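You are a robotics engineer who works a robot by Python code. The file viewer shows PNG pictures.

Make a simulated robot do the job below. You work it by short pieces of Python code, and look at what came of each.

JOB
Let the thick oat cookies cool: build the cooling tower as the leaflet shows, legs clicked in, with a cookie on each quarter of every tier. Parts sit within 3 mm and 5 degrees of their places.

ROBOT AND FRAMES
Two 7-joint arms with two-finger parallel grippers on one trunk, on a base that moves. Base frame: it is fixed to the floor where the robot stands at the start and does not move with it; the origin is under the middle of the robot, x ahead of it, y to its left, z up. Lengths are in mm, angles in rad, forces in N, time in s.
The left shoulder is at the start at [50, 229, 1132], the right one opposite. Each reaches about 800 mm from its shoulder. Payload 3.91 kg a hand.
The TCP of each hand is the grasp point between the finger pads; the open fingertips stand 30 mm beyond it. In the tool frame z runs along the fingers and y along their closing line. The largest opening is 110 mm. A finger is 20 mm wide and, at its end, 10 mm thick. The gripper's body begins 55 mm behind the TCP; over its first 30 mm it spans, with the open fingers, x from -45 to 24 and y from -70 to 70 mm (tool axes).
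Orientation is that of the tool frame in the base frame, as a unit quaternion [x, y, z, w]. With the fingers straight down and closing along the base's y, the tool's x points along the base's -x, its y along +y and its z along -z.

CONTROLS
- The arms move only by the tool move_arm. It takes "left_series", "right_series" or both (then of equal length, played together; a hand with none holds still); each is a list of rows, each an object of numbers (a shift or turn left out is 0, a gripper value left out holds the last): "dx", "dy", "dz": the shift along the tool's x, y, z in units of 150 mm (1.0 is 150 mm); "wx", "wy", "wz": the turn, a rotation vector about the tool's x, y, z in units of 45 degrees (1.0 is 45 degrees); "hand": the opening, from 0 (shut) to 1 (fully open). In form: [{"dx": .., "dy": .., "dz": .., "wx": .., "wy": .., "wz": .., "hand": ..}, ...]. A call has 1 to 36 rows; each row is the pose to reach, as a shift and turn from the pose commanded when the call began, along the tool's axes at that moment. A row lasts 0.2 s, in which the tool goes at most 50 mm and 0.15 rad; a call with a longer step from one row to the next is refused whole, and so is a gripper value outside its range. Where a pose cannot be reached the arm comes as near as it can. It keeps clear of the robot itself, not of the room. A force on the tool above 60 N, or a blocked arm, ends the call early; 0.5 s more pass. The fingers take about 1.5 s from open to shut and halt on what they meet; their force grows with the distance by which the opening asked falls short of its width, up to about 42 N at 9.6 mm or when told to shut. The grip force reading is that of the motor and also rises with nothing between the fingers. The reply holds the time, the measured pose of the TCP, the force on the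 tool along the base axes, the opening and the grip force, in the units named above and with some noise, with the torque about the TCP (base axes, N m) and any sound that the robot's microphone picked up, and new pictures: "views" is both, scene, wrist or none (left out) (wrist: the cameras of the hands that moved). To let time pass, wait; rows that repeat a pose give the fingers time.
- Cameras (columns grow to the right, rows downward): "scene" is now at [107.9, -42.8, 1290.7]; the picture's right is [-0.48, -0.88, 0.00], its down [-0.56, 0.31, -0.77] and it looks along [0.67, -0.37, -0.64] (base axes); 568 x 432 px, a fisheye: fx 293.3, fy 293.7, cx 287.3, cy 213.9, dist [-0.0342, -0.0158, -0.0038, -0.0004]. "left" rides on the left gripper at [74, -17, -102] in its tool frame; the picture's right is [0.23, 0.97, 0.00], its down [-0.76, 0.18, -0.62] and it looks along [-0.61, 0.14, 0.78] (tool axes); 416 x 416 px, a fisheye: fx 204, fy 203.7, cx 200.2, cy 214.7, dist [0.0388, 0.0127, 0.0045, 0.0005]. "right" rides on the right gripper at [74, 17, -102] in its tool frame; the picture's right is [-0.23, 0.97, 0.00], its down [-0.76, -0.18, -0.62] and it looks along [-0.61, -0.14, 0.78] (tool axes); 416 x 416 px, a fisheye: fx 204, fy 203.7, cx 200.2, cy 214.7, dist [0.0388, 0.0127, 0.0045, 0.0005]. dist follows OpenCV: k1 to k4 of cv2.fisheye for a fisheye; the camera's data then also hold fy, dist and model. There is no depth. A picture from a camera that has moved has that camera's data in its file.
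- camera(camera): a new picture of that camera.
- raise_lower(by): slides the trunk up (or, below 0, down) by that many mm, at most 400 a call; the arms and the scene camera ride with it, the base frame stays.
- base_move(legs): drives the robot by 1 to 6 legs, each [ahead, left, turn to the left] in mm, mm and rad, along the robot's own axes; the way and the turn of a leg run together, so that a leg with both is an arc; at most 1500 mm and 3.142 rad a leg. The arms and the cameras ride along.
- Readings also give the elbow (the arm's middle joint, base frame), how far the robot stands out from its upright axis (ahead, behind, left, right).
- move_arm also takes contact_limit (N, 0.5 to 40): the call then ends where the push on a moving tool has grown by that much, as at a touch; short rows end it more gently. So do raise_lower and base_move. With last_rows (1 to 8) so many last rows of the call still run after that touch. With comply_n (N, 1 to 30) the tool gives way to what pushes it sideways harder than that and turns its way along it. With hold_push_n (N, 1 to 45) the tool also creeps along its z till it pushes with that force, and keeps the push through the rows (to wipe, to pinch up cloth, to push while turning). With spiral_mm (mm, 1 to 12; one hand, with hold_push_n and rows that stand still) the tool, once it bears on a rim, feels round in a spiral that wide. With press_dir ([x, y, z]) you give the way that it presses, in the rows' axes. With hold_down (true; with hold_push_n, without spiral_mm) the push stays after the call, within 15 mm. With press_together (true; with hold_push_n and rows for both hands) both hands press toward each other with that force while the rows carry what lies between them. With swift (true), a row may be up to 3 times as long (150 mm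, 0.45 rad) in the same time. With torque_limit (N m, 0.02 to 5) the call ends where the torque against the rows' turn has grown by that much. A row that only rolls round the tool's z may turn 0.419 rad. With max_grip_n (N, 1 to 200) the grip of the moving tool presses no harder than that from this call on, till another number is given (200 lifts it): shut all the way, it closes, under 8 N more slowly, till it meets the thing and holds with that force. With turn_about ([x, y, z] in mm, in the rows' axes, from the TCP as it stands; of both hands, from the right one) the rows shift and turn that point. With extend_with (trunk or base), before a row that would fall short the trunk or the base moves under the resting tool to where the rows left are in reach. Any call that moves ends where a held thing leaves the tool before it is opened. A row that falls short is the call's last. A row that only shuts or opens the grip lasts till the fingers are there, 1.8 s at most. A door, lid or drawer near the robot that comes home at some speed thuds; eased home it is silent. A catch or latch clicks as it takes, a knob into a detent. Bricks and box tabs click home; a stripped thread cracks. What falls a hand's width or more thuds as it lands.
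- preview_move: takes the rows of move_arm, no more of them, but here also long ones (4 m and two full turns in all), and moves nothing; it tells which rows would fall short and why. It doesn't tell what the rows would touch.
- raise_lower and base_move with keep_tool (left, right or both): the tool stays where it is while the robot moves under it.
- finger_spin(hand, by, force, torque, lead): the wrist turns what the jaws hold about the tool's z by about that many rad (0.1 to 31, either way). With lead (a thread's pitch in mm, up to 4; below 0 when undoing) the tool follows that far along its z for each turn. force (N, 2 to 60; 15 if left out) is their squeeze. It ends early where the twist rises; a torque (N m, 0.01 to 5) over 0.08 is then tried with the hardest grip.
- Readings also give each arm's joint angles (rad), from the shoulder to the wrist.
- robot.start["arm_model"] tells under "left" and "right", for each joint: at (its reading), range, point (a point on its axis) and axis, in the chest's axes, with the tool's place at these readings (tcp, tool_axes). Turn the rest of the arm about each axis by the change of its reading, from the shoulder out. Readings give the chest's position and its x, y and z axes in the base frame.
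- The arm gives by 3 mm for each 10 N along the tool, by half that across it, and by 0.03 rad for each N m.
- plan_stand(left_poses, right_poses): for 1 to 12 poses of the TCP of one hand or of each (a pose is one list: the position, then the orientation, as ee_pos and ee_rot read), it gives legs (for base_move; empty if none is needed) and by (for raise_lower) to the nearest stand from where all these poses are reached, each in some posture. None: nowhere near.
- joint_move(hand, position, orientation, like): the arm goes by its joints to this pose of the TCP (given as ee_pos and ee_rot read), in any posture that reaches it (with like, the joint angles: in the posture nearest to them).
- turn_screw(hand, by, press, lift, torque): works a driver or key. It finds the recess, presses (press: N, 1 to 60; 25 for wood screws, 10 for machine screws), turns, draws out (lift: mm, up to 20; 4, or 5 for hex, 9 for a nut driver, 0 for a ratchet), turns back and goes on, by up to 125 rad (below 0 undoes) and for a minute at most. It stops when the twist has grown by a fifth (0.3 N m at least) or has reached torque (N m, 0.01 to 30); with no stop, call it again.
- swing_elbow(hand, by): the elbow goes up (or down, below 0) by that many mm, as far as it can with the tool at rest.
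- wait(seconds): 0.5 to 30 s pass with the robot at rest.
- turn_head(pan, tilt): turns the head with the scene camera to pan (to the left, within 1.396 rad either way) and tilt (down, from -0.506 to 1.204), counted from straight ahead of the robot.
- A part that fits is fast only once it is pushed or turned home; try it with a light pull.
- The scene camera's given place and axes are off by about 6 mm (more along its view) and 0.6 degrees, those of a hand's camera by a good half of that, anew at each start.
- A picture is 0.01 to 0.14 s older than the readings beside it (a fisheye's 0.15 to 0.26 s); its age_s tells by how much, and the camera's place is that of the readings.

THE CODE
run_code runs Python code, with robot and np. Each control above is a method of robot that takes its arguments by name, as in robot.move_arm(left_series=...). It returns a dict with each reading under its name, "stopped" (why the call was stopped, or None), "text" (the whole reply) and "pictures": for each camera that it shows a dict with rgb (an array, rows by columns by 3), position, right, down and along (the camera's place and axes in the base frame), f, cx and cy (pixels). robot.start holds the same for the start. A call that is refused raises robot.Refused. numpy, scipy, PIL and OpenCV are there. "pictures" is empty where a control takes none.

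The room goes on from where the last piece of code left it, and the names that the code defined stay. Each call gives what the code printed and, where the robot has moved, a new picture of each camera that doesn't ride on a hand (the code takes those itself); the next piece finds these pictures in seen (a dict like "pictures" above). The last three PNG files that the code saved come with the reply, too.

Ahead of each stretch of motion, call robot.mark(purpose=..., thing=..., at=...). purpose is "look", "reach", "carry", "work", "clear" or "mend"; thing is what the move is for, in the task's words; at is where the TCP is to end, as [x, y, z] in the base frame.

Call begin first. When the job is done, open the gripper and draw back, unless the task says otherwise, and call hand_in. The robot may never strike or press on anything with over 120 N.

Request:
begin()

```text
The code runs in /workdir/runs/start0.
time: 0.0
left_ee_pos: [352.7, -16.1, 1182.2]
left_ee_rot: [-0.001, 1.0, 0.0, 0.0]
left_wrist_force: [0.0, 0.1, 0.0]
left_wrist_torque: [-0.04, -0.05, 0.0]
left_width: 110.2
left_gripper_force: 0.0
left_joint angles: [2.098, 0.202, -1.395, 1.587, -1.035, 1.817, -1.642]
left_elbow: [315.1, 273.3, 1288.2]
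right_ee_pos: [264.8, -363.6, 1091.6]
right_ee_rot: [0.001, 1.0, 0.0, 0.0]
right_wrist_force: [0.1, -0.3, 0.6]
right_wrist_torque: [0.01, -0.01, -0.02]
right_width: 109.8
right_gripper_force: 0.1
right_joint angles: [0.691, 1.618, -0.106, 2.262, -1.143, 1.984, -2.377]
right_elbow: [56.1, -538.3, 1155.2]
trunk travel left (down, up): [-352.0, 151.0]
robot x, y, heading: [-3.6, 1.5, -0.001]
stands out: [397.0, 295.0, 330.0, 603.0]
chest position: [0.3, 0.6, 1131.6]
chest axes: [[1.0, 0.0, 0.0], [0.0, 1.0, 0.0], [0.0, 0.0, 1.0]]
head pan, tilt: [-0.499, 0.698]
at 0 s; pictures: scene
```

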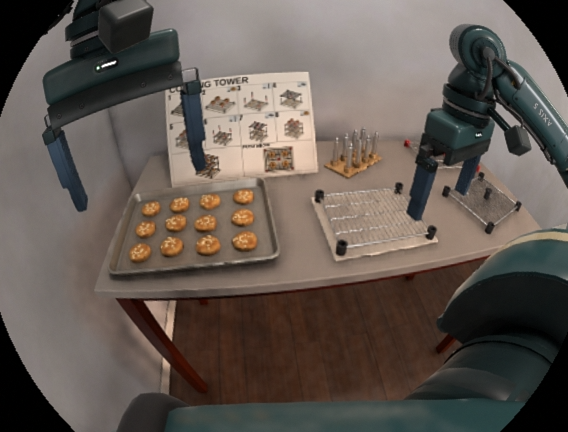

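```python
import numpy as np, cv2
from PIL import Image
print(robot.start.keys())
print(robot.start['pictures'].keys())
print({k:v for k,v in robot.start['pictures']['scene'].items() if k!='rgb'})
print(robot.start['arm_model'])
P={}
for c in ['scene','left','right']:
    r=robot.camera(camera=c)
    P[c]=r['pictures'][c]
    print(c,{k:v for k,v in P[c].items() if k!='rgb'})
def save(rgb,name,s=2,box=None):
    im=Image.fromarray(np.asarray(rgb).astype(np.uint8))
    if box: im=im.crop(box)
    im=im.resize((int(im.width*s),int(im.height*s)),Image.LANCZOS)
    im.save(name)
save(P['scene']['rgb'],'scene.png',2.5)
save(P['left']['rgb'],'left.png',2.5)
save(P['right']['rgb'],'right.png',2.5)
```

```text
dict_keys(['stopped', 'text', 'time', 'left_ee_pos', 'left_ee_rot', 'left_wrist_force', 'left_wrist_torque', 'left_width', 'left_gripper_force', 'left_joint angles', 'left_elbow', 'right_ee_pos', 'right_ee_rot', 'right_wrist_force', 'right_wrist_torque', 'right_width', 'right_gripper_force', 'right_joint angles', 'right_elbow', 'trunk travel left (down, up)', 'robot x, y, heading', 'stands out', 'chest position', 'chest axes', 'head pan, tilt', 'pictures', 'arm_model'])
dict_keys(['scene', 'right', 'left'])
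{'position': array([ 107.9,  -42.8, 1290.7]), 'right': array([-0.4782, -0.8782,  0.    ]), 'down': array([-0.5647,  0.3075, -0.7659]), 'along': array([ 0.6727, -0.3663, -0.6429]), 'f': 293.3, 'cx': 287.3, 'cy': 213.9, 'fy': 293.7, 'dist': array([-0.0342, -0.0158, -0.0038, -0.0004]), 'model': 'fisheye', 'age_s': 0.198}
{'left': {'at': [2.09701, 0.20298, -1.39417, 1.58598, -1.03428, 1.81654, -1.64235], 'range': [[-1.15192, 2.96706], [-0.40143, 2.56563], [-2.56563, 2.56563], [0.03491, 2.51327], [-2.86234, 2.86234], [-2.00713, 2.00713], [-3.00197, 3.00197]], 'point': [[50.0, 164.6, 0.0], [50.0, 229.0, 0.0], [128.8, 247.8, 45.8], [314.2, 272.2, 157.6], [337.9, 183.1, 190.9], [352.3, -14.2, 240.7], [352.4, -14.2, 185.7]], 'axis': [[0.0, -1.0, 0.0], [-0.5023, 0.0, 0.8647], [-0.8469, -0.2016, -0.492], [0.5251, -0.1721, -0.8334], [-0.0706, 0.9672, -0.2442], [0.9973, 0.0728, 0.0001], [-0.0002, 0.0008, 1.0]], 'slides': [False, False, False, False, False, False, False], 'tcp': [352.4, -14.3, 50.7], 'tool_axes': [[-1.0, -0.0013, -0.0002], [-0.0013, 1.0, -0.0008], [0.0002, -0.0008, -1.0]]}, 'right': {'at': [0.69167, 1.6174, -0.10716, 2.26264, -1.14267, 1.98461, -2.37679], 'range': [[-1.15192, 2.96706], [-0.40143, 2.56563], [-2.56563, 2.56563], [0.03491, 2.51327], [-2.86234, 2.86234], [-2.00713, 2.00713], [-3.00197, 3.00197]], 'point': [[50.0, -164.6, 0.0], [50.0, -229.0, 0.0], [47.2, -321.9, 3.3], [57.5, -538.8, 22.2], [131.1, -493.4, 68.4], [266.0, -364.2, 150.4], [266.0, -364.2, 95.4]], 'axis': [[0.0, -1.0, 0.0], [-0.7701, 0.0, -0.6379], [-0.0298, -0.9989, 0.0359], [-0.5512, 0.0464, 0.8331], [0.6611, 0.6335, 0.4021], [-0.6919, 0.7219, 0.0003], [-0.0001, 0.0002, -1.0]], 'slides': [False, False, False, False, False, False, False], 'tcp': [265.9, -364.1, -39.6], 'tool_axes': [[-1.0, 0.0006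, 0.0001], [0.0006, 1.0, 0.0002], [-0.0001, 0.0002, -1.0]]}}
scene {'position': array([ 107.9,  -42.8, 1290.7]), 'right': array([-0.4782, -0.8782,  0.    ]), 'down': array([-0.5647,  0.3075, -0.7659]), 'along': array([ 0.6727, -0.3663, -0.6429]), 'f': 293.3, 'cx': 287.3, 'cy': 213.9, 'fy': 293.7, 'dist': array([-0.0342, -0.0158, -0.0038, -0.0004]), 'model': 'fisheye', 'age_s': 0.198}
left {'position': array([ 278.9,  -31.9, 1285.7]), 'right': array([-2.273e-01,  9.739e-01, -8.000e-04]), 'down': array([0.7608, 0.1781, 0.6241]), 'along': array([ 0.6079,  0.1413, -0.7814]), 'f': 204.0, 'cx': 200.2, 'cy': 214.7, 'fy': 203.7, 'dist': array([0.0388, 0.0127, 0.0045, 0.0005]), 'model': 'fisheye', 'age_s': 0.25}
right {'position': array([ 192.4, -346.1, 1195.2]), 'right': array([ 2.279e-01,  9.737e-01, -1.000e-04]), 'down': array([ 0.7613, -0.1781,  0.6235]), 'along': array([ 0.607 , -0.1422, -0.7819]), 'f': 204.0, 'cx': 200.2, 'cy': 214.7, 'fy': 203.7, 'dist': array([0.0388, 0.0127, 0.0045, 0.0005]), 'model': 'fisheye', 'age_s': 0.201}
at 0 s; pictures: scene.png, left.png, right.png
```

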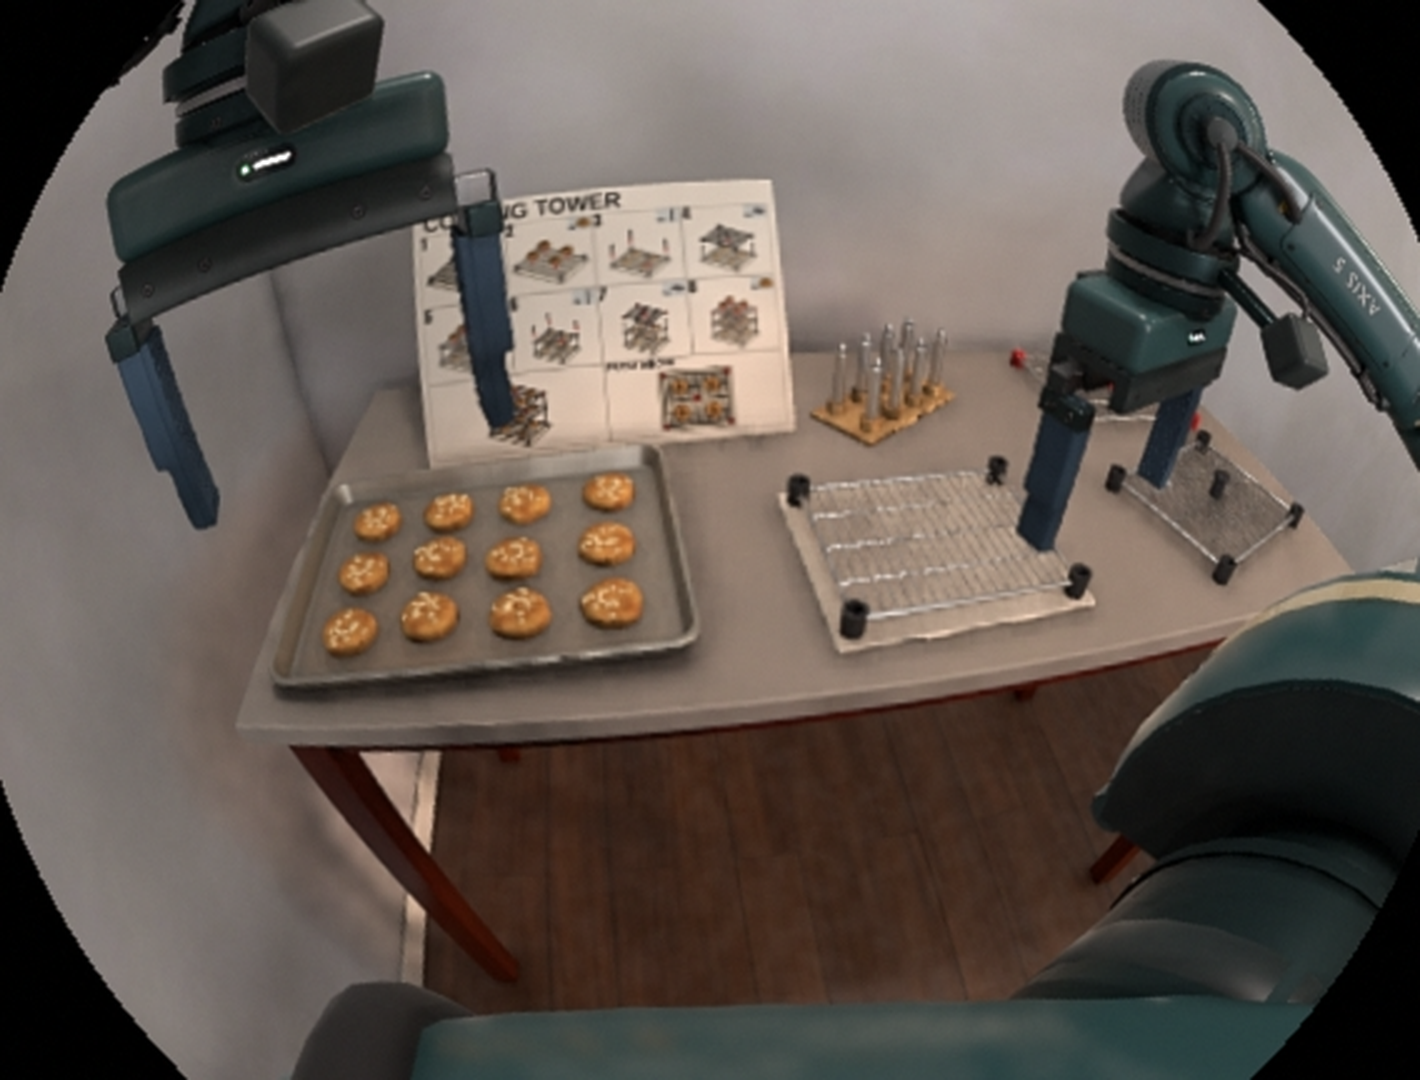

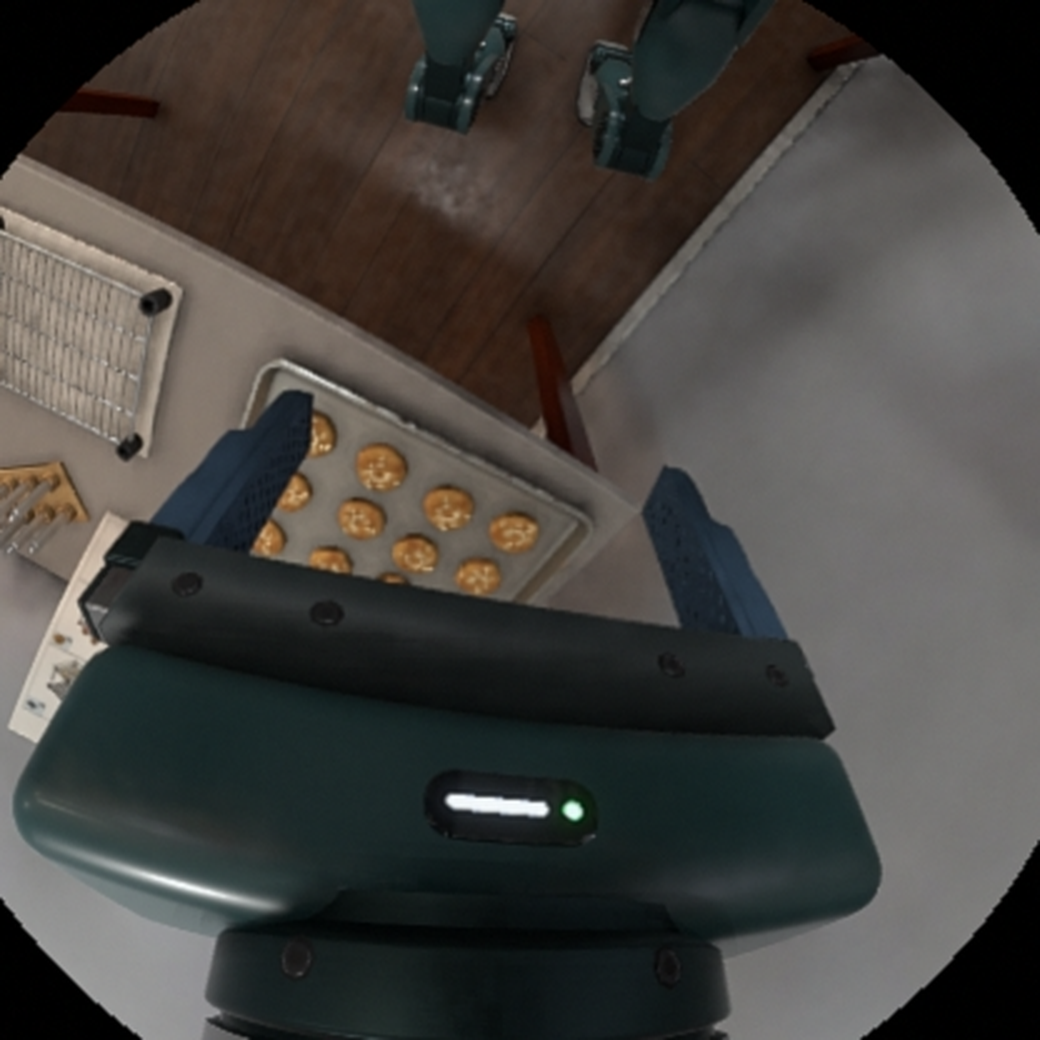

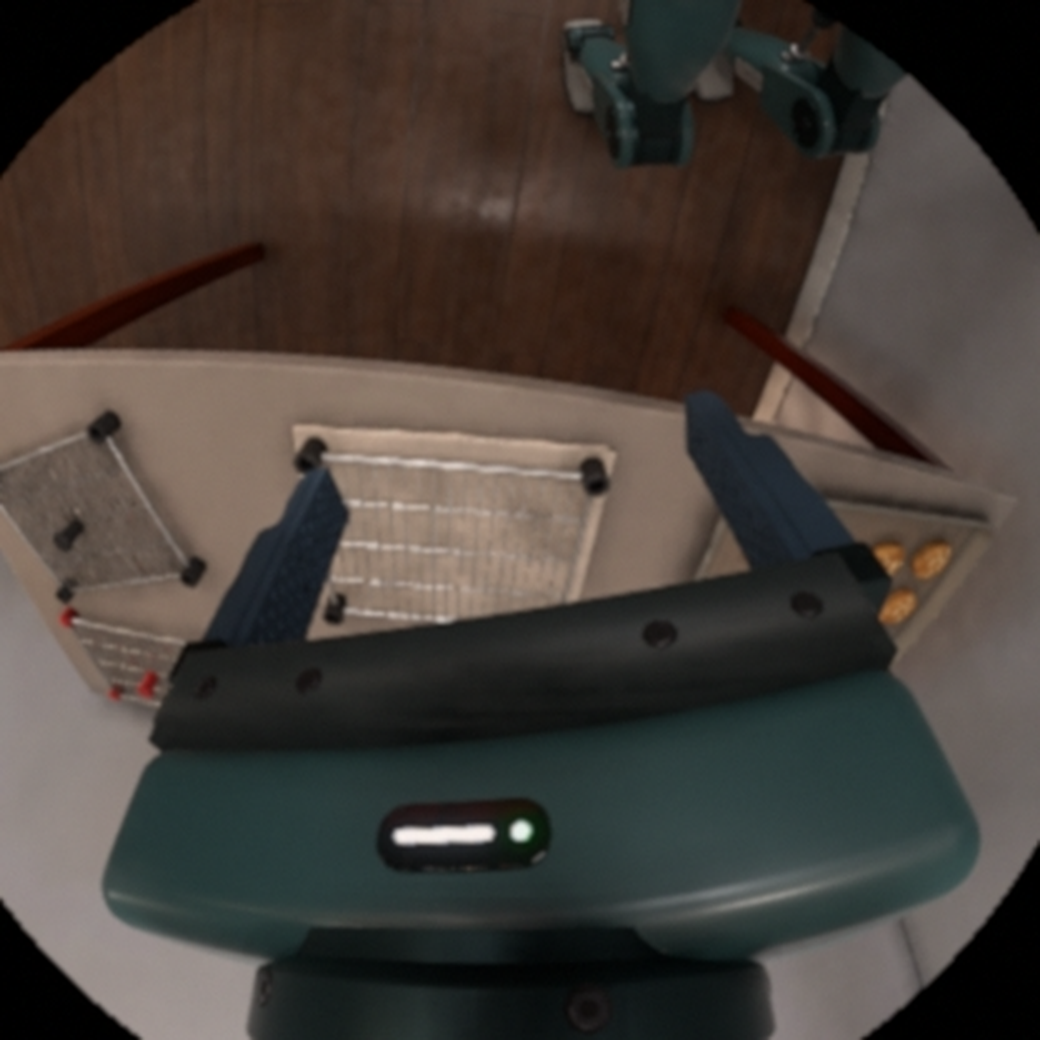

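```python
from scipy.spatial.transform import Rotation as R
from scipy.optimize import least_squares
def ray(c,u,v):
    x=(u-c['cx'])/c['f']; y=(v-c['cy'])/c.get('fy',c['f'])
    td=np.hypot(x,y); k=c['dist']; t=td
    for _ in range(20):
        t=t-(t*(1+k[0]*t**2+k[1]*t**4+k[2]*t**6+k[3]*t**8)-td)/(1+3*k[0]*t**2+5*k[1]*t**4+7*k[2]*t**6+9*k[3]*t**8)
    s=np.sin(t)/max(td,1e-9)
    d=x*s*np.array(c['right'])+y*s*np.array(c['down'])+np.cos(t)*np.array(c['along'])
    return d/np.linalg.norm(d)
def proj(c,p):
    p=np.asarray(p,float); d=p-np.array(c['position'])
    x=d@np.array(c['right']); y=d@np.array(c['down']); z=d@np.array(c['along'])
    r=np.hypot(x,y); t=np.arctan2(r,z); k=c['dist']
    td=t*(1+k[0]*t**2+k[1]*t**4+k[2]*t**6+k[3]*t**8)
    s=td/np.maximum(r,1e-9)
    return np.stack([c['cx']+c['f']*x*s,c['cy']+c.get('fy',c['f'])*y*s],-1)
def onz(c,u,v,z):
    d=ray(c,u,v); p=np.array(c['position']); return p+d*(z-p[2])/d[2]
def tri(obs):
    A=np.zeros((3,3)); b=np.zeros(3)
    for c,u,v in obs:
        d=ray(c,u,v); M=np.eye(3)-np.outer(d,d); A+=M; b+=M@np.array(c['position'])
    p=np.linalg.solve(A,b)
    return p,[np.round(proj(c,p)-[u,v],1) for c,u,v in obs]
def avg(cam,n=8):
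    acc=[];cs=[]
    for i in range(n):
        c=robot.camera(camera=cam)['pictures'][cam]; acc.append(c['rgb'].astype(np.float32)); cs.append(c)
    c=dict(cs[-1]); c['rgb']=np.mean(acc,0)
    for k in ['position','right','down','along']:
        c[k]=np.mean([x[k] for x in cs],0)
    return c
def plane_view(c,o,ex,ey,w,h,s):
    # o: top-left 3D, ex/ey unit vectors, w,h in mm, s px/mm
    X,Y=np.meshgrid((np.arange(int(w*s))+.5)/s,(np.arange(int(h*s))+.5)/s)
    p=np.array(o)+X[...,None]*np.array(ex)+Y[...,None]*np.array(ey)
    uv=proj(c,p).astype(np.float32)
    return cv2.remap(np.asarray(c['rgb'],np.float32),uv[...,0],uv[...,1],cv2.INTER_CUBIC).clip(0,255).astype(np.uint8)
S0=avg('scene',10); L0=avg('left',6); R0=avg('right',6)
f=lambda a:((a[0]+.5)/2.5-.5,(a[1]+.5)/2.5-.5)
# tray cookie front-left; rack corner sockets; table corner
print('cookie',tri([(S0,*f((350,630))),(L0,*f((513,532))),(R0,*f((932,560)))]))
print('sock FL',tri([(S0,*f((854,607))),(L0,*f((150,305))),(R0,*f((597,486)))]))
print('sock FR',tri([(S0,*f((1080,570))),(R0,*f((305,462)))]))
print('table corner',tri([(S0,*f((237,724))),(L0,*f((642,512))),(R0,*f((1017,498)))]))
save(S0['rgb'],'leaf.png',7,(155,65,325,195))
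save(S0['rgb'],'rack.png',6,(300,115,540,270))
```

```text
cookie (array([599.48340829,  55.6222071 , 858.30940003]), [array([-0. ,  0.7]), array([ 0.1, -0.5]), array([-0. ,  1.1])])
sock FL (array([ 410.20495073, -324.05826684,  876.72955935]), [array([-2.3,  1.6]), array([-1.9, -0.9]), array([-0.4,  1.1])])
sock FR (array([ 327.18202427, -517.84117942,  898.50431077]), [array([0.3, 0.3]), array([0.3, 0.6])])
table corner (array([551.37926741, 187.555592  , 842.2894854 ]), [array([-0.6,  1.2]), array([-0.5, -0.9]), array([0. , 1.5])])
at 0 s; pictures: leaf.png, rack.png
```

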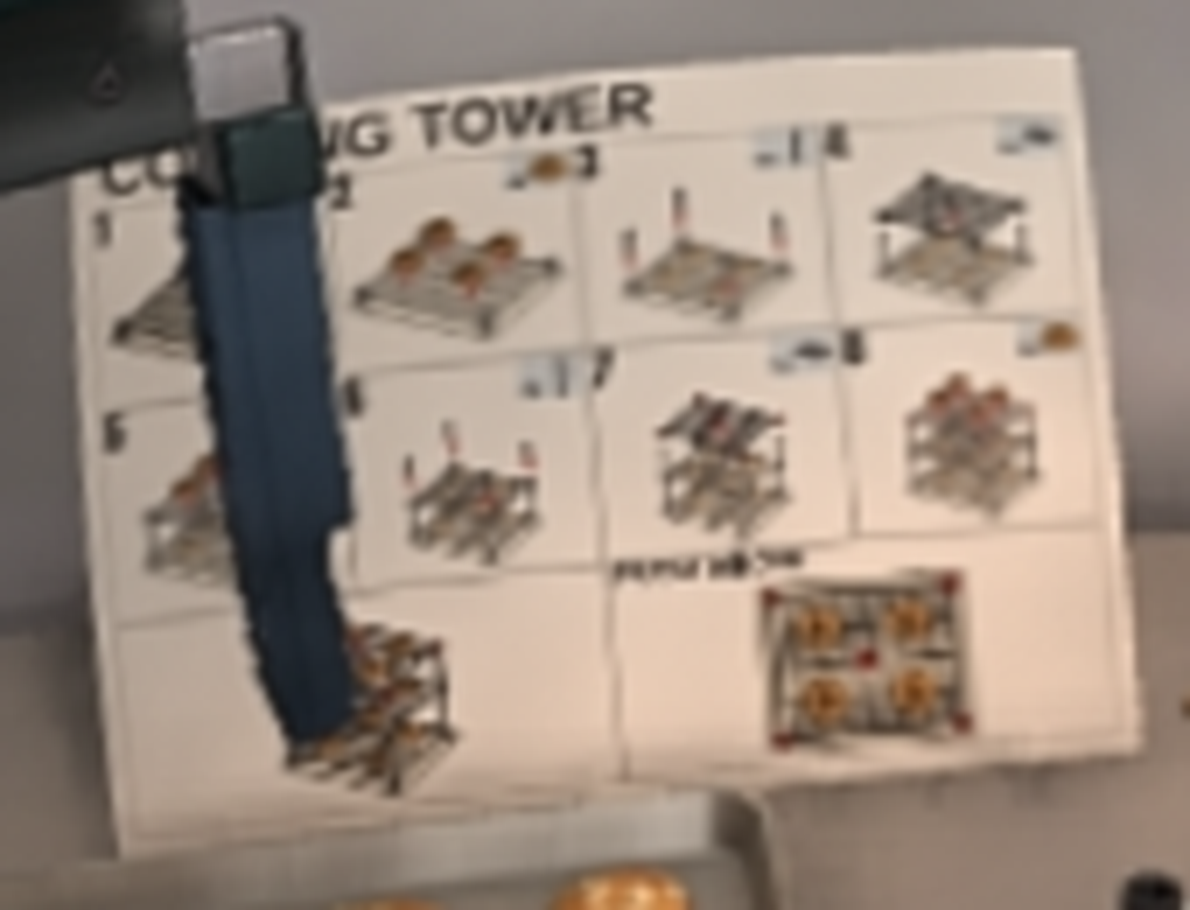

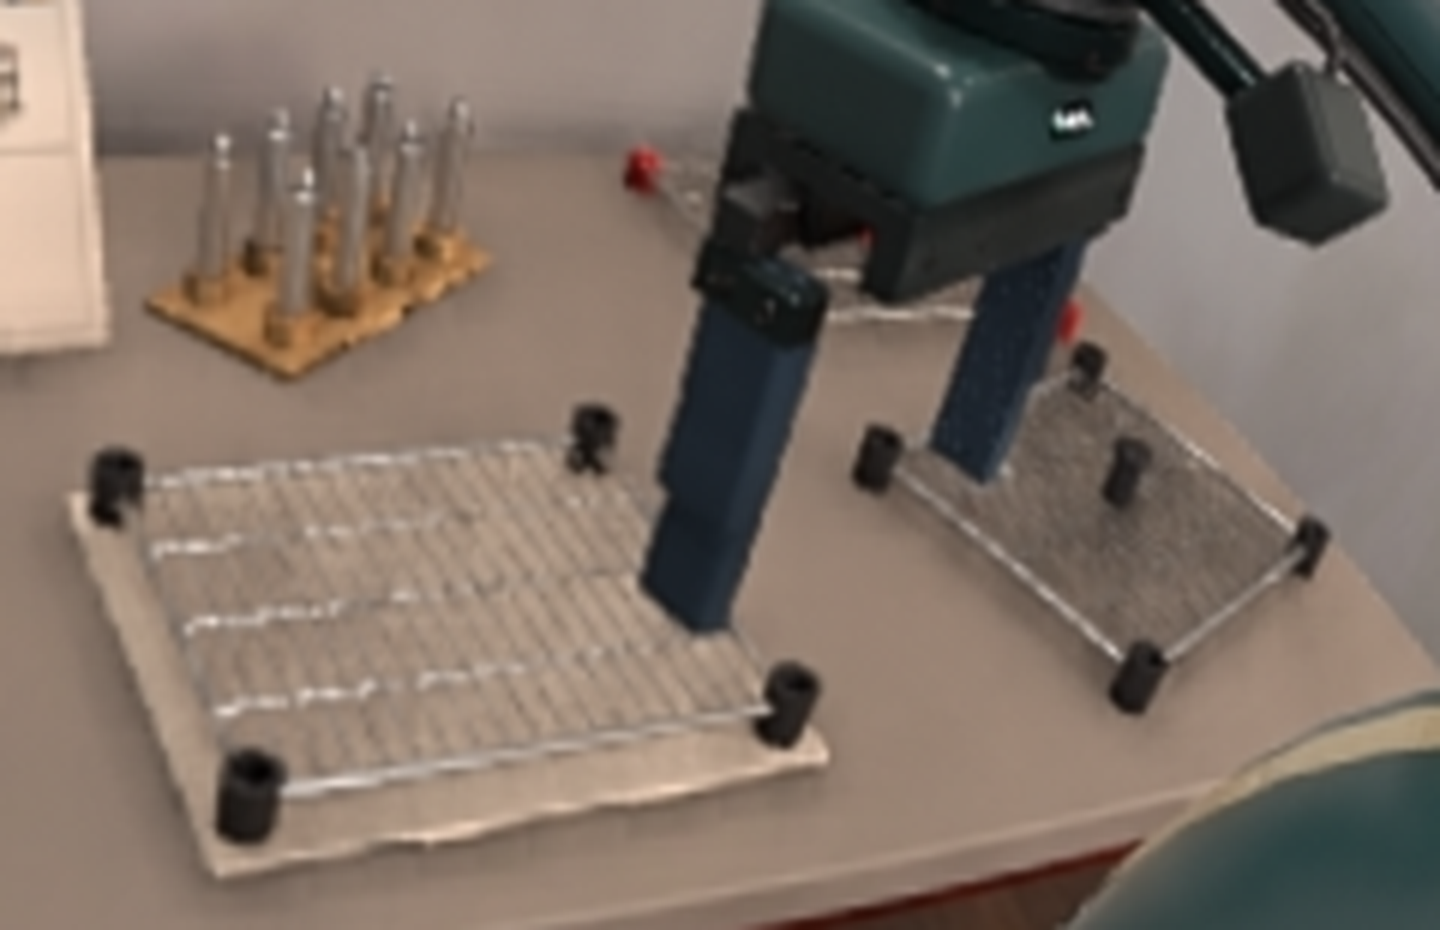

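```python
def topview(c,x0,x1,y0,y1,z,s=1.2,grid=50):
    # picture up = +x, picture left = +y
    im=plane_view(c,[x1,y1,z],[0,-1,0],[-1,0,0],y1-y0,x1-x0,s).copy()
    if grid:
        for x in range(int(np.ceil(x0/grid)*grid),int(x1)+1,grid):
            v=int((x1-x)*s); cv2.line(im,(0,v),(12,v),(0,255,0),1); cv2.putText(im,str(x),(14,v+4),0,0.4,(0,255,0),1)
            for y in range(int(np.ceil(y0/grid)*grid),int(y1)+1,grid):
                u=int((y1-y)*s); cv2.drawMarker(im,(u,v),(0,255,0),0,4,1)
        for y in range(int(np.ceil(y0/grid)*grid),int(y1)+1,grid):
            u=int((y1-y)*s); cv2.line(im,(u,0),(u,12),(0,255,0),1); cv2.putText(im,str(y),(u-14,24),0,0.35,(0,255,0),1)
    return im
Image.fromarray(topview(S0,0,1050,-1150,250,848,1.05)).save('top.png')
Image.fromarray(topview(R0,0,1050,-1150,250,848,1.05)).save('topR.png')
Image.fromarray(topview(L0,0,1050,-1150,250,848,1.05)).save('topL.png')
```

```text
at 0 s; pictures: top.png, topR.png, topL.png
```

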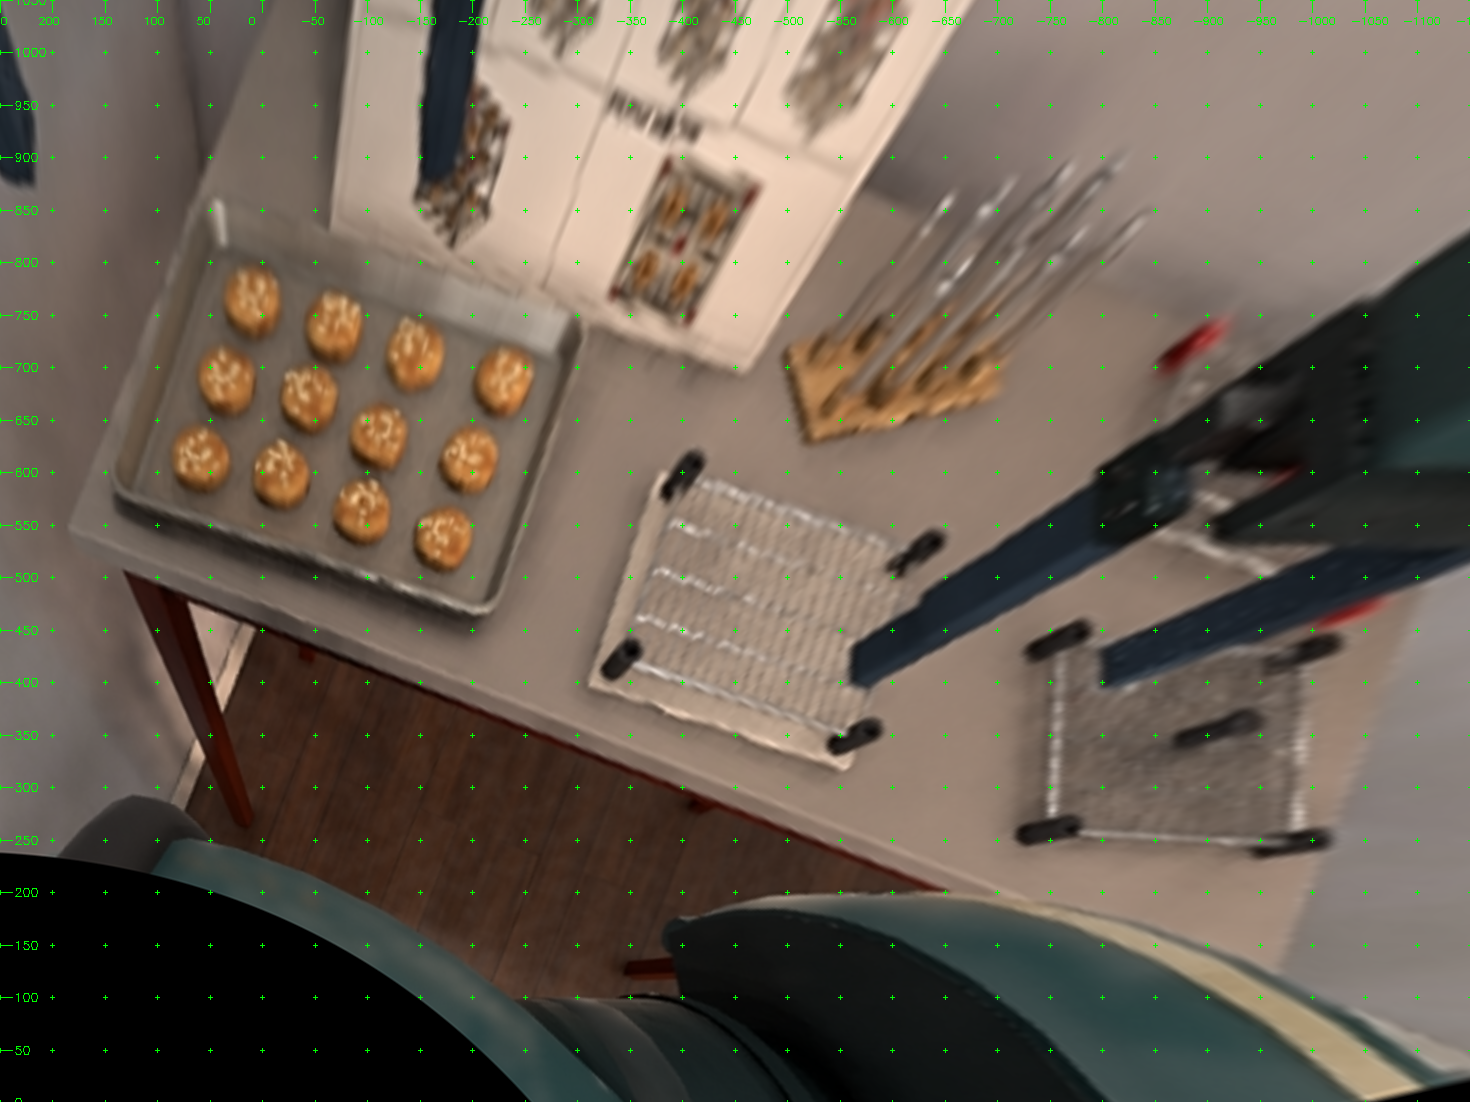

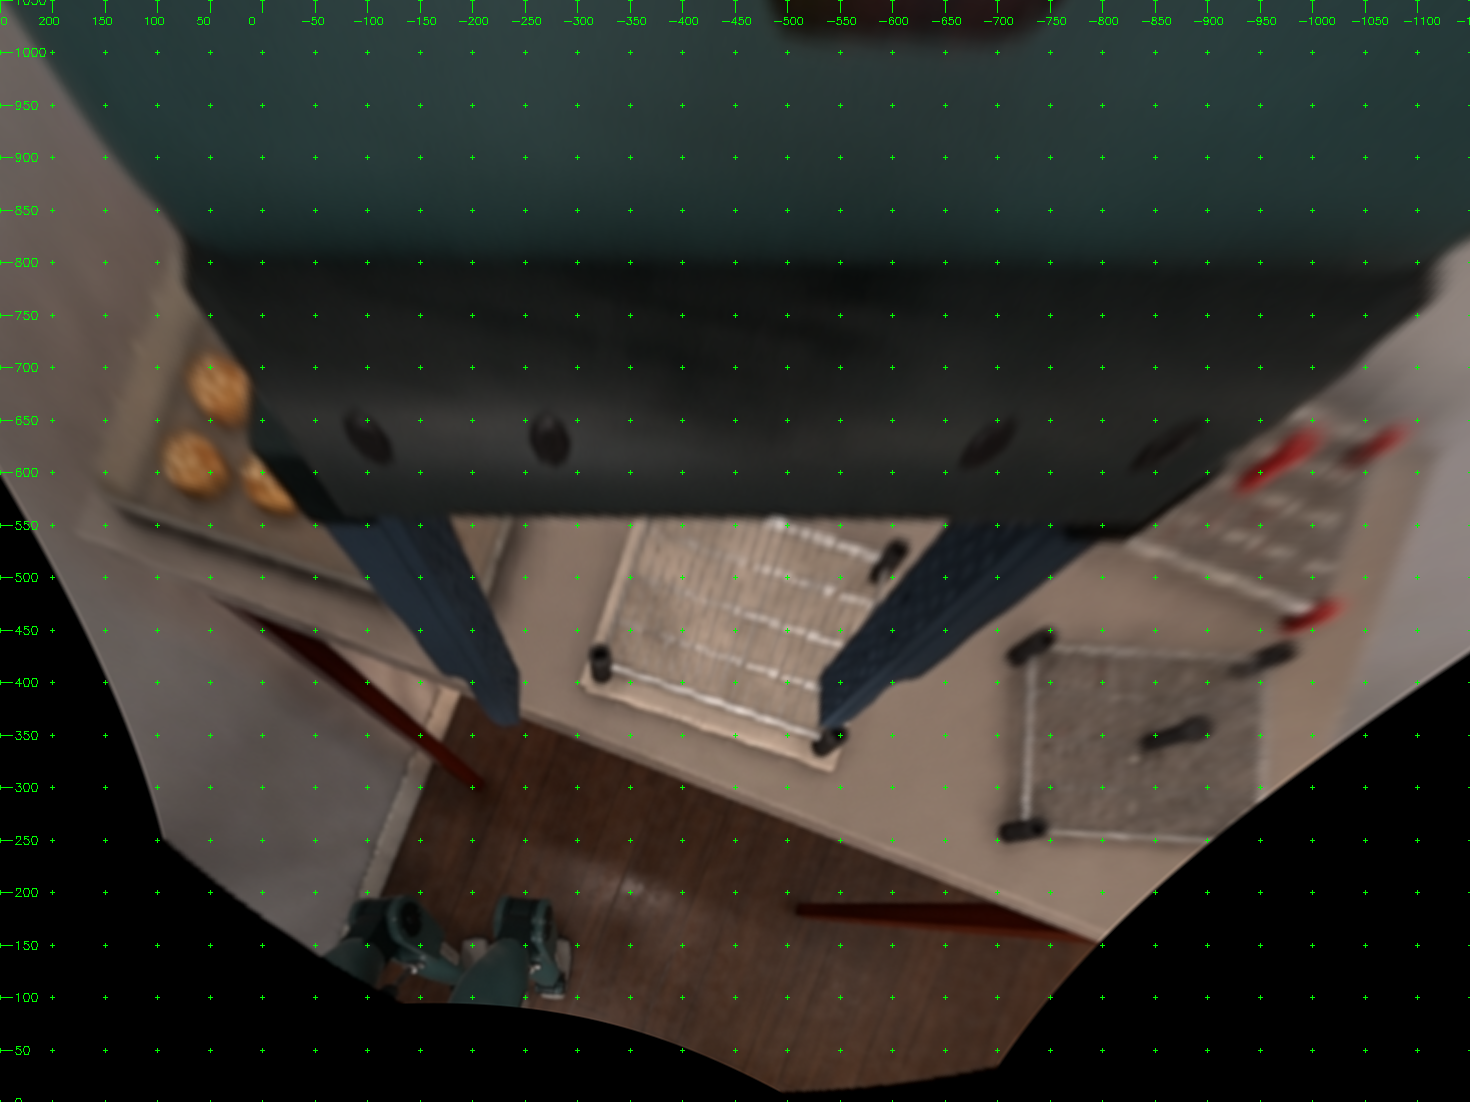

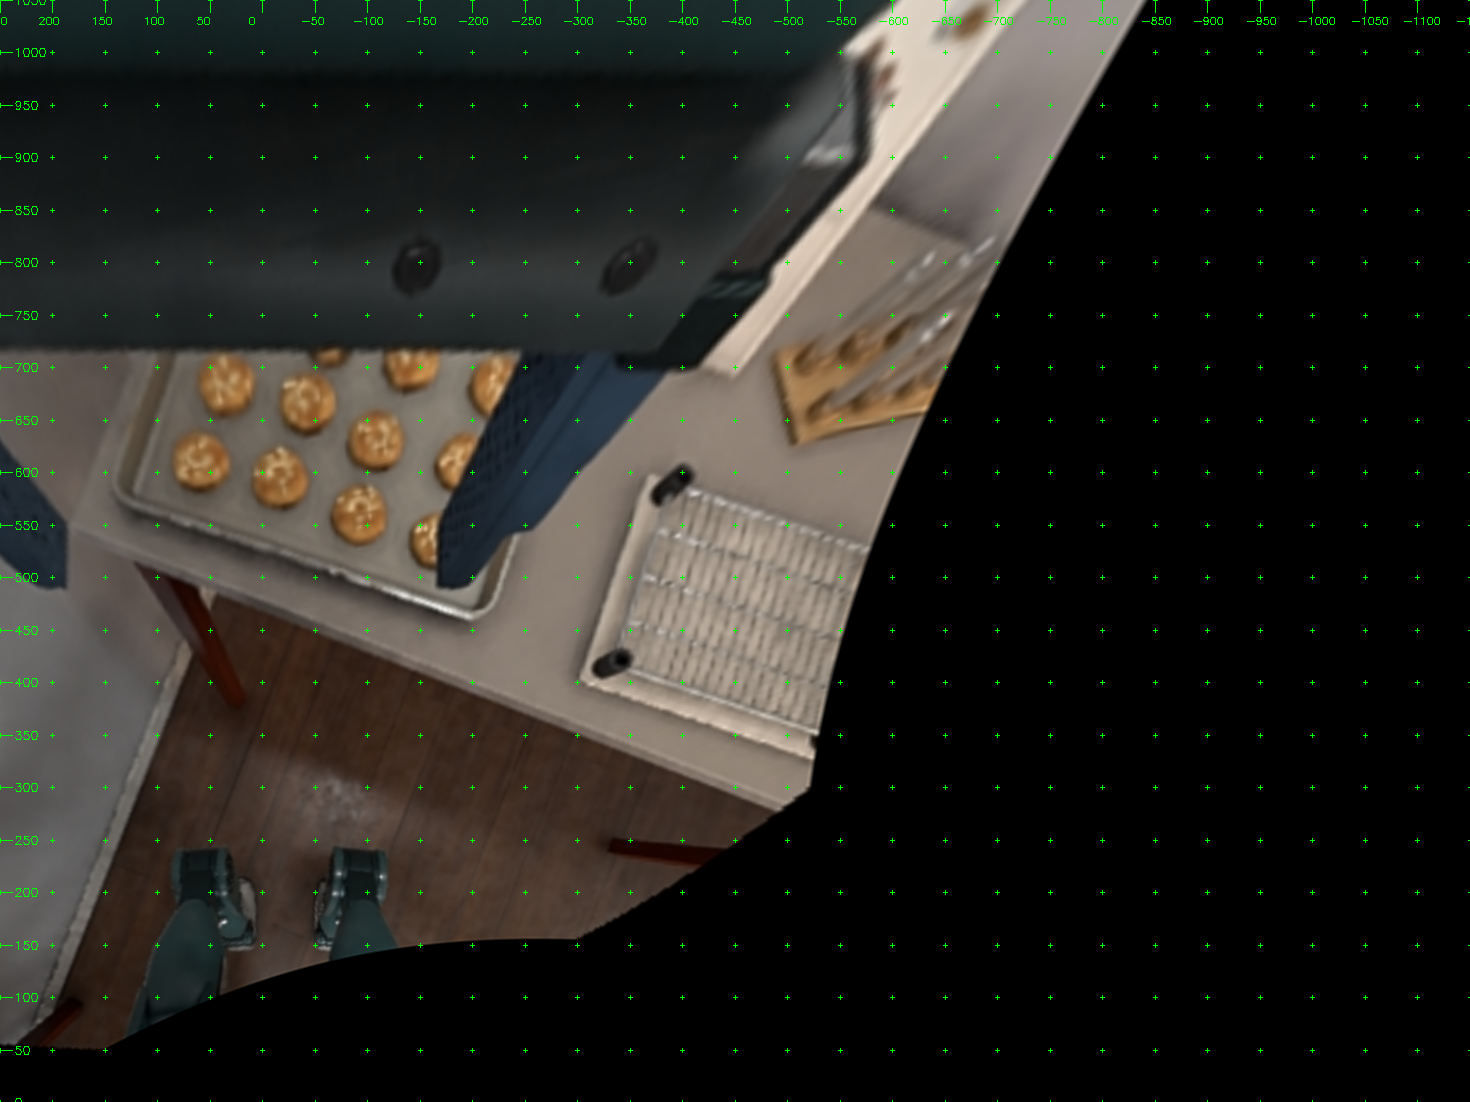

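```python
print('knee R',tri([(L0,*f((440,128))),(R0,*f((650,165)))]))
print('knee L',tri([(L0,*f((625,174))),(R0,*f((845,153)))]))
TH=-0.384
def T2B(u,v,z=None):
    p=[u*np.cos(TH)-v*np.sin(TH),u*np.sin(TH)+v*np.cos(TH)]
    return np.array(p+([z] if z is not None else []))
def B2T(p):
    return np.array([p[0]*np.cos(TH)+p[1]*np.sin(TH),-p[0]*np.sin(TH)+p[1]*np.cos(TH)]+list(p[2:]))
def Rdown(yaw,tilt=0):
    # yaw 0: tool x = -X, y=+Y ; tilt>0: fingers point forward (away from the camera side)
    return R.from_euler('z',yaw)*R.from_euler('y',-tilt)*R.from_quat([0,1,0,0])
def pose(p,r): return list(map(float,p))+list(map(float,r.as_quat()))
Lp=[pose(T2B(740,285,885),Rdown(TH)),pose(T2B(545,285,885),Rdown(TH)),pose(T2B(555,-315,900),Rdown(TH-0.7)),pose(T2B(645,-315,1100),Rdown(TH-0.7))]
Rp=[pose(T2B(882,-646,900),Rdown(TH)),pose(T2B(625,-653,900),Rdown(TH)),pose(T2B(880,-240,940),Rdown(TH)),pose(T2B(880,-360,1000),Rdown(TH)),pose(T2B(600,-260,1120),Rdown(TH)),pose(T2B(510,-150,950),Rdown(TH+0.5))]
r=robot.plan_stand(left_poses=Lp,right_poses=Rp); print(r)
r=robot.plan_stand(left_poses=Lp,right_poses=[Rp[i] for i in (0,1,4)]); print(r)
save(L0['rgb'],'left.png',5,(130,0,340,120))
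save(R0['rgb'],'right.png',5,(200,0,410,120))
```

```text
knee R (array([ 202.58540234, -140.62475843,  434.02929371]), [array([ 0.6, -1.4]), array([-0.1,  1.6])])
knee L (array([204.0950234 , 136.76156808, 478.24521683]), [array([ 1. , -1.8]), array([-0.4,  2.1])])
{'stopped': None, 'text': 'legs: None\nby: None', 'legs': None, 'by': None, 'pictures': {}}
{'stopped': None, 'text': 'legs: None\nby: None', 'legs': None, 'by': None, 'pictures': {}}
at 0 s; pictures: scene, left.png, right.png
```

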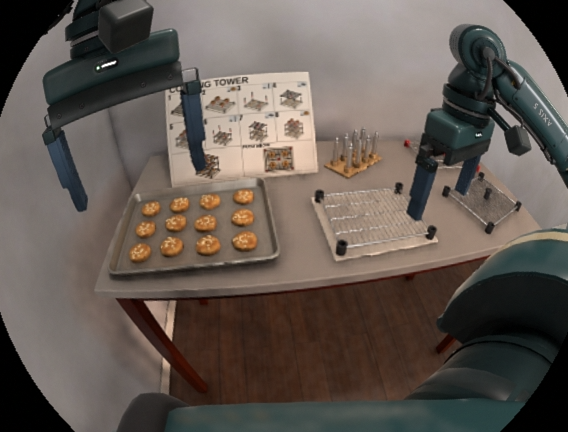

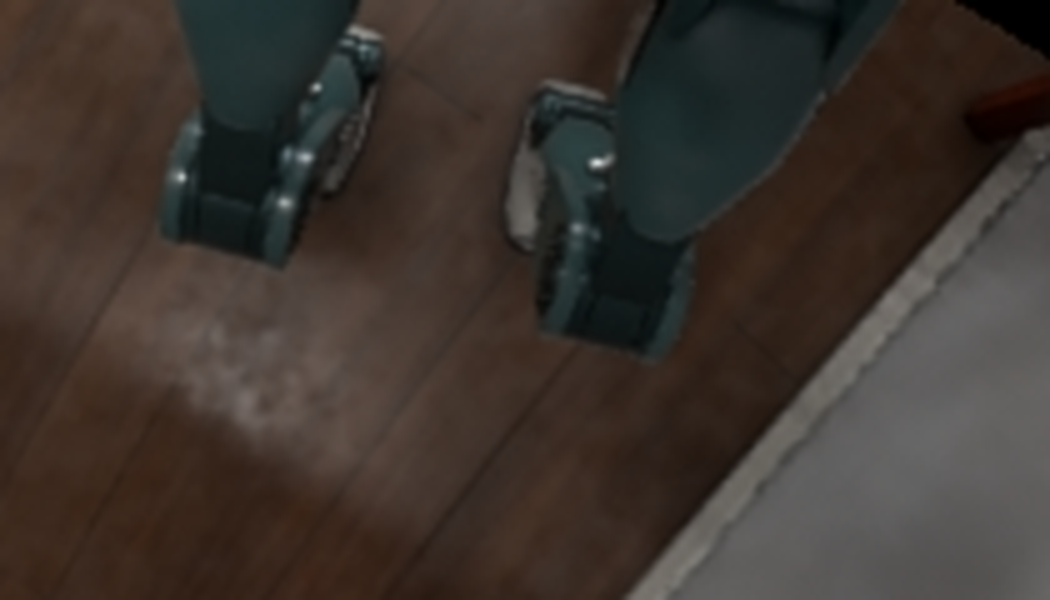

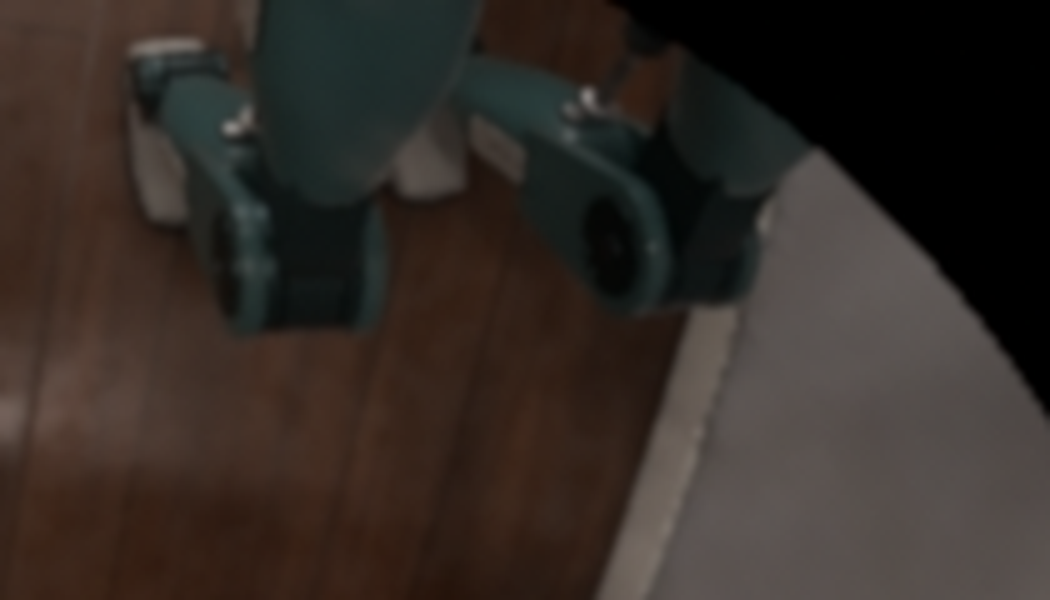

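```python
AM=robot.start['arm_model']
def fk(h,q,full=False):
    m=AM[h]; Rm=np.eye(3); t=np.zeros(3); pts=[];axs=[]
    for i in range(7):
        p=np.array(m['point'][i]); a=np.array(m['axis'][i]); a=a/np.linalg.norm(a)
        pts.append(Rm@p+t); axs.append(Rm@a)
        Ri=R.from_rotvec(a*(q[i]-m['at'][i])).as_matrix()
        t=Rm@(p-Ri@p)+t; Rm=Rm@Ri
    tcp=Rm@np.array(m['tcp'])+t; Ax=Rm@np.array(m['tool_axes']).T
    return (tcp,Ax,pts,axs) if full else (tcp,Ax)
def ik(h,p,Rt,q0,it=60):
    m=AM[h]; lo=np.array(m['range'])[:,0]+0.03; hi=np.array(m['range'])[:,1]-0.03
    q=np.clip(np.array(q0,float),lo,hi); mid=(lo+hi)/2
    for k in range(it):
        tcp,Ax,pts,axs=fk(h,q,True)
        e=np.r_[(p-tcp)/300,R.from_matrix(Rt@Ax.T).as_rotvec()]
        if np.linalg.norm(e)<5e-4: break
        J=np.array([np.r_[np.cross(axs[i],tcp-pts[i])/300,axs[i]] for i in range(7)]).T
        W=np.ones(7)
        for _ in range(2):
            Jw=J*W; dq=W*(Jw.T@np.linalg.solve(Jw@Jw.T+0.002*np.eye(6),e))
            W=np.where(((q<=lo+1e-6)&(dq<0))|((q>=hi-1e-6)&(dq>0)),0,W)
        n=np.abs(dq).max()
        if n>0.3: dq*=0.3/n
        q=np.clip(q+dq,lo,hi)
    tcp,Ax=fk(h,q)
    return q,np.linalg.norm(p-tcp),np.linalg.norm(R.from_matrix(Rt@Ax.T).as_rotvec())
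for nm,l,rr in [('L0',[Lp[0]],None),('L01',Lp[:2],None),('L23',Lp[2:],None),('Lall',Lp,None),('Rall',None,Rp),('R014',None,[Rp[i] for i in (0,1,4)]),('R2345',None,Rp[2:])]:
    kw={}
    if l: kw['left_poses']=l
    if rr: kw['right_poses']=rr
    r=robot.plan_stand(**kw); print(nm,r['legs'],r['by'])
qL0=np.array(robot.start['left_joint angles']); qR0=np.array(robot.start['right_joint angles'])
def test(h,u0,v0,zc,pts,hd=0):
    out=[]
    for (u,v,z,yaw) in pts:
        Rb=R.from_euler('z',-hd)
        p=Rb.apply([u-u0,v-v0,z-zc]); q,e,a=ik(h,p,(Rb*Rdown(yaw)).as_matrix(),qL0 if h=='left' else qR0)
        print(h,(u,v,z,yaw),'err',round(e,1),round(a,3),np.round(q,2),'elbow',np.round(fk(h,q,True)[2][3]+[u0,v0,zc]))
test('left',260,-250,1131,[(740,285,885,0),(545,285,885,0),(545,40,885,0),(555,-315,900,-0.7),(555,-315,900,0),(645,-315,1100,-0.7),(555,-205,1100,0),(880,-240,940,0)])
test('right',260,-250,1131,[(882,-646,900,0),(625,-653,900,0),(880,-240,940,0),(880,-360,1000,0),(600,-260,1120,0),(510,-150,950,0),(510,-370,1050,0)])
```

```text
L0 [[225.0, -75.0, 0.0], [0.0, 0.0, -0.262]] 0.0
L01 [[225.0, -75.0, 0.0], [0.0, 0.0, -0.262]] 0.0
L23 [[75.0, -450.0, 0.0]] 100.0
Lall [[150.0, -300.0, 0.0], [0.0, 0.0, -0.524]] 0.0
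Rall [[150.0, -300.0, 0.0], [0.0, 0.0, 0.262]] 0.0
R014 [[75.0, -450.0, 0.0], [0.0, 0.0, 0.262]] 0.0
R2345 [[150.0, -300.0, 0.0], [0.0, 0.0, 0.262]] 0.0
left (740, 285, 885, 0) err 20.7 0.084 [ 1.59  1.23 -1.79  1.33 -1.57  1.37 -2.97] elbow [ 433.  264. 1130.]
left (545, 285, 885, 0) err 10.8 0.047 [ 0.95  1.83 -1.27  1.94 -1.57  1.24 -2.97] elbow [ 263.  283. 1171.]
left (545, 40, 885, 0) err 0.0 0.0 [ 1.53  1.42 -1.78  2.43 -1.76  1.42 -2.12] elbow [ 375.  283. 1125.]
left (555, -315, 900, -0.7) err 0.0 0.0 [ 1.63  0.04 -1.75  1.91 -1.57  1.38 -1.98] elbow [ 620.  -27. 1146.]
left (555, -315, 900, 0) err 0.0 0.0 [ 1.72  0.03 -1.82  1.91 -1.51  1.29 -1.28] elbow [ 618.  -32. 1171.]
left (645, -315, 1100, -0.7) err 0.0 0.0 [ 1.89  0.06 -1.43  1.5  -1.26  1.75 -2.35] elbow [ 604.  -23. 1231.]
left (555, -205, 1100, 0) err 0.0 0.0 [ 2.    0.44 -1.43  2.07 -1.07  1.66 -1.46] elbow [ 571.   93. 1254.]
left (880, -240, 940, 0) err 0.1 0.0 [ 1.58 -0.25 -1.67  0.23 -1.47  1.56 -2.66] elbow [ 605. -118. 1132.]
right (882, -646, 900, 0) err 13.6 0.054 [ 1.48  0.67 -1.51  0.8  -1.65  1.49 -2.97] elbow [ 565. -656. 1108.]
right (625, -653, 900, 0) err 0.1 0.0 [ 0.49  1.41 -0.54  2.   -1.72  1.6  -2.63] elbow [ 354. -783. 1086.]
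right (880, -240, 940, 0) err 173.4 0.311 [-1.12  2.54  1.06  1.7  -1.25  0.99 -2.18] elbow [ 553. -641. 1237.]
right (880, -360, 1000, 0) err 97.2 0.195 [-1.12  2.54  1.11  1.49 -1.2   1.22 -2.37] elbow [ 553. -641. 1238.]
right (600, -260, 1120, 0) err 70.1 0.289 [-0.83  2.54  1.36  1.95 -0.96  1.38 -1.64] elbow [ 509. -639. 1308.]
right (510, -150, 950, 0) err 176.7 0.411 [-1.12  2.54  1.54  2.39 -1.5   1.23 -1.29] elbow [ 550. -639. 1246.]
right (510, -370, 1050, 0) err 0.0 0.0 [-0.52  2.54  1.03  2.42 -0.85  1.13 -1.73] elbow [ 451. -641. 1355.]
at 0 s; pictures: scene
```

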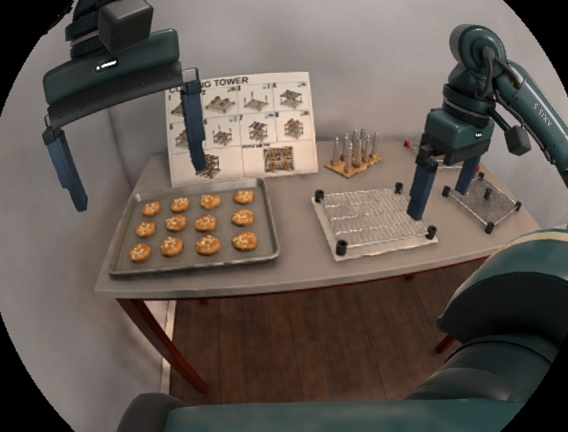

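```python
tgt=T2B(262,-275); th=TH+0.08
V=np.array([[np.sin(th)/th,-(1-np.cos(th))/th],[(1-np.cos(th))/th,np.sin(th)/th]])
al=np.linalg.solve(V,tgt); print(tgt,al,th)
robot.mark(purpose='reach',thing='stand at the table in front of the cooling tower base',at=[float(tgt[0]+353*np.cos(th)),float(tgt[1]+353*np.sin(th)),1182.0])
r=robot.base_move(legs=[[float(al[0]),float(al[1]),float(th)]]); print(r['text'])
S1=avg('scene',8)
robot.mark(purpose='look',thing='leaflet',at=[float(x) for x in r['left_ee_pos']])
r=robot.turn_head(pan=0.40,tilt=0.62); print(r['text'])
S2=avg('scene',12)
save(S1['rgb'],'s1.png',2.5); save(S2['rgb'],'s2.png',2.5)
```

```text
[ 139.89562299 -353.12634378] [ 192.4917813  -329.13846734] -0.304
time: 3.6
left_ee_pos: [469.8, -472.6, 1183.6]
left_ee_rot: [0.156, 0.988, 0.0, 0.0]
left_wrist_force: [-0.2, 0.3, 0.5]
left_wrist_torque: [0.02, -0.01, 0.0]
left_width: 110.2
left_gripper_force: 0.1
left_joint angles: [2.098, 0.202, -1.395, 1.587, -1.035, 1.817, -1.642]
left_elbow: [520.6, -188.7, 1289.7]
right_ee_pos: [279.0, -779.0, 1091.0]
right_ee_rot: [0.156, 0.988, 0.0, 0.0]
right_wrist_force: [-0.1, 0.1, -0.2]
right_wrist_torque: [0.02, -0.03, -0.02]
right_width: 109.8
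right_gripper_force: 0.0
right_joint angles: [0.691, 1.618, -0.106, 2.262, -1.143, 1.984, -2.377]
right_elbow: [25.1, -881.3, 1153.7]
trunk travel left (down, up): [-352.0, 151.0]
robot x, y, heading: [140.3, -349.7, -0.31]
stands out: [397.0, 295.0, 330.0, 603.0]
chest position: [139.1, -350.6, 1131.5]
chest axes: [[0.9515, -0.3077, 0.0001], [0.3077, 0.9515, 0.0001], [-0.0001, -0.0001, 1.0]]
head pan, tilt: [-0.499, 0.698]
time: 5.2
left_ee_pos: [470.0, -472.8, 1183.5]
left_ee_rot: [0.156, 0.988, 0.0, 0.0]
left_wrist_force: [0.3, 0.5, -0.4]
left_wrist_torque: [-0.02, 0.0, 0.01]
left_width: 110.2
left_gripper_force: 0.0
left_joint angles: [2.098, 0.202, -1.395, 1.587, -1.035, 1.817, -1.642]
left_elbow: [521.2, -191.3, 1288.7]
right_ee_pos: [279.2, -779.2, 1090.9]
right_ee_rot: [0.156, 0.988, 0.0, 0.0]
right_wrist_force: [0.1, -0.2, -0.8]
right_wrist_torque: [0.0, 0.01, -0.02]
right_width: 109.8
right_gripper_force: 0.1
right_joint angles: [0.691, 1.618, -0.106, 2.262, -1.143, 1.984, -2.377]
right_elbow: [25.1, -881.3, 1153.7]
trunk travel left (down, up): [-352.0, 151.0]
robot x, y, heading: [140.4, -350.0, -0.31]
stands out: [397.0, 295.0, 330.0, 603.0]
chest position: [139.3, -350.8, 1131.5]
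chest axes: [[0.9515, -0.3078, 0.0], [0.3078, 0.9515, 0.0], [0.0, 0.0, 1.0]]
head pan, tilt: [0.398, 0.621]
at 5 s; pictures: scene, s1.png, s2.png
```

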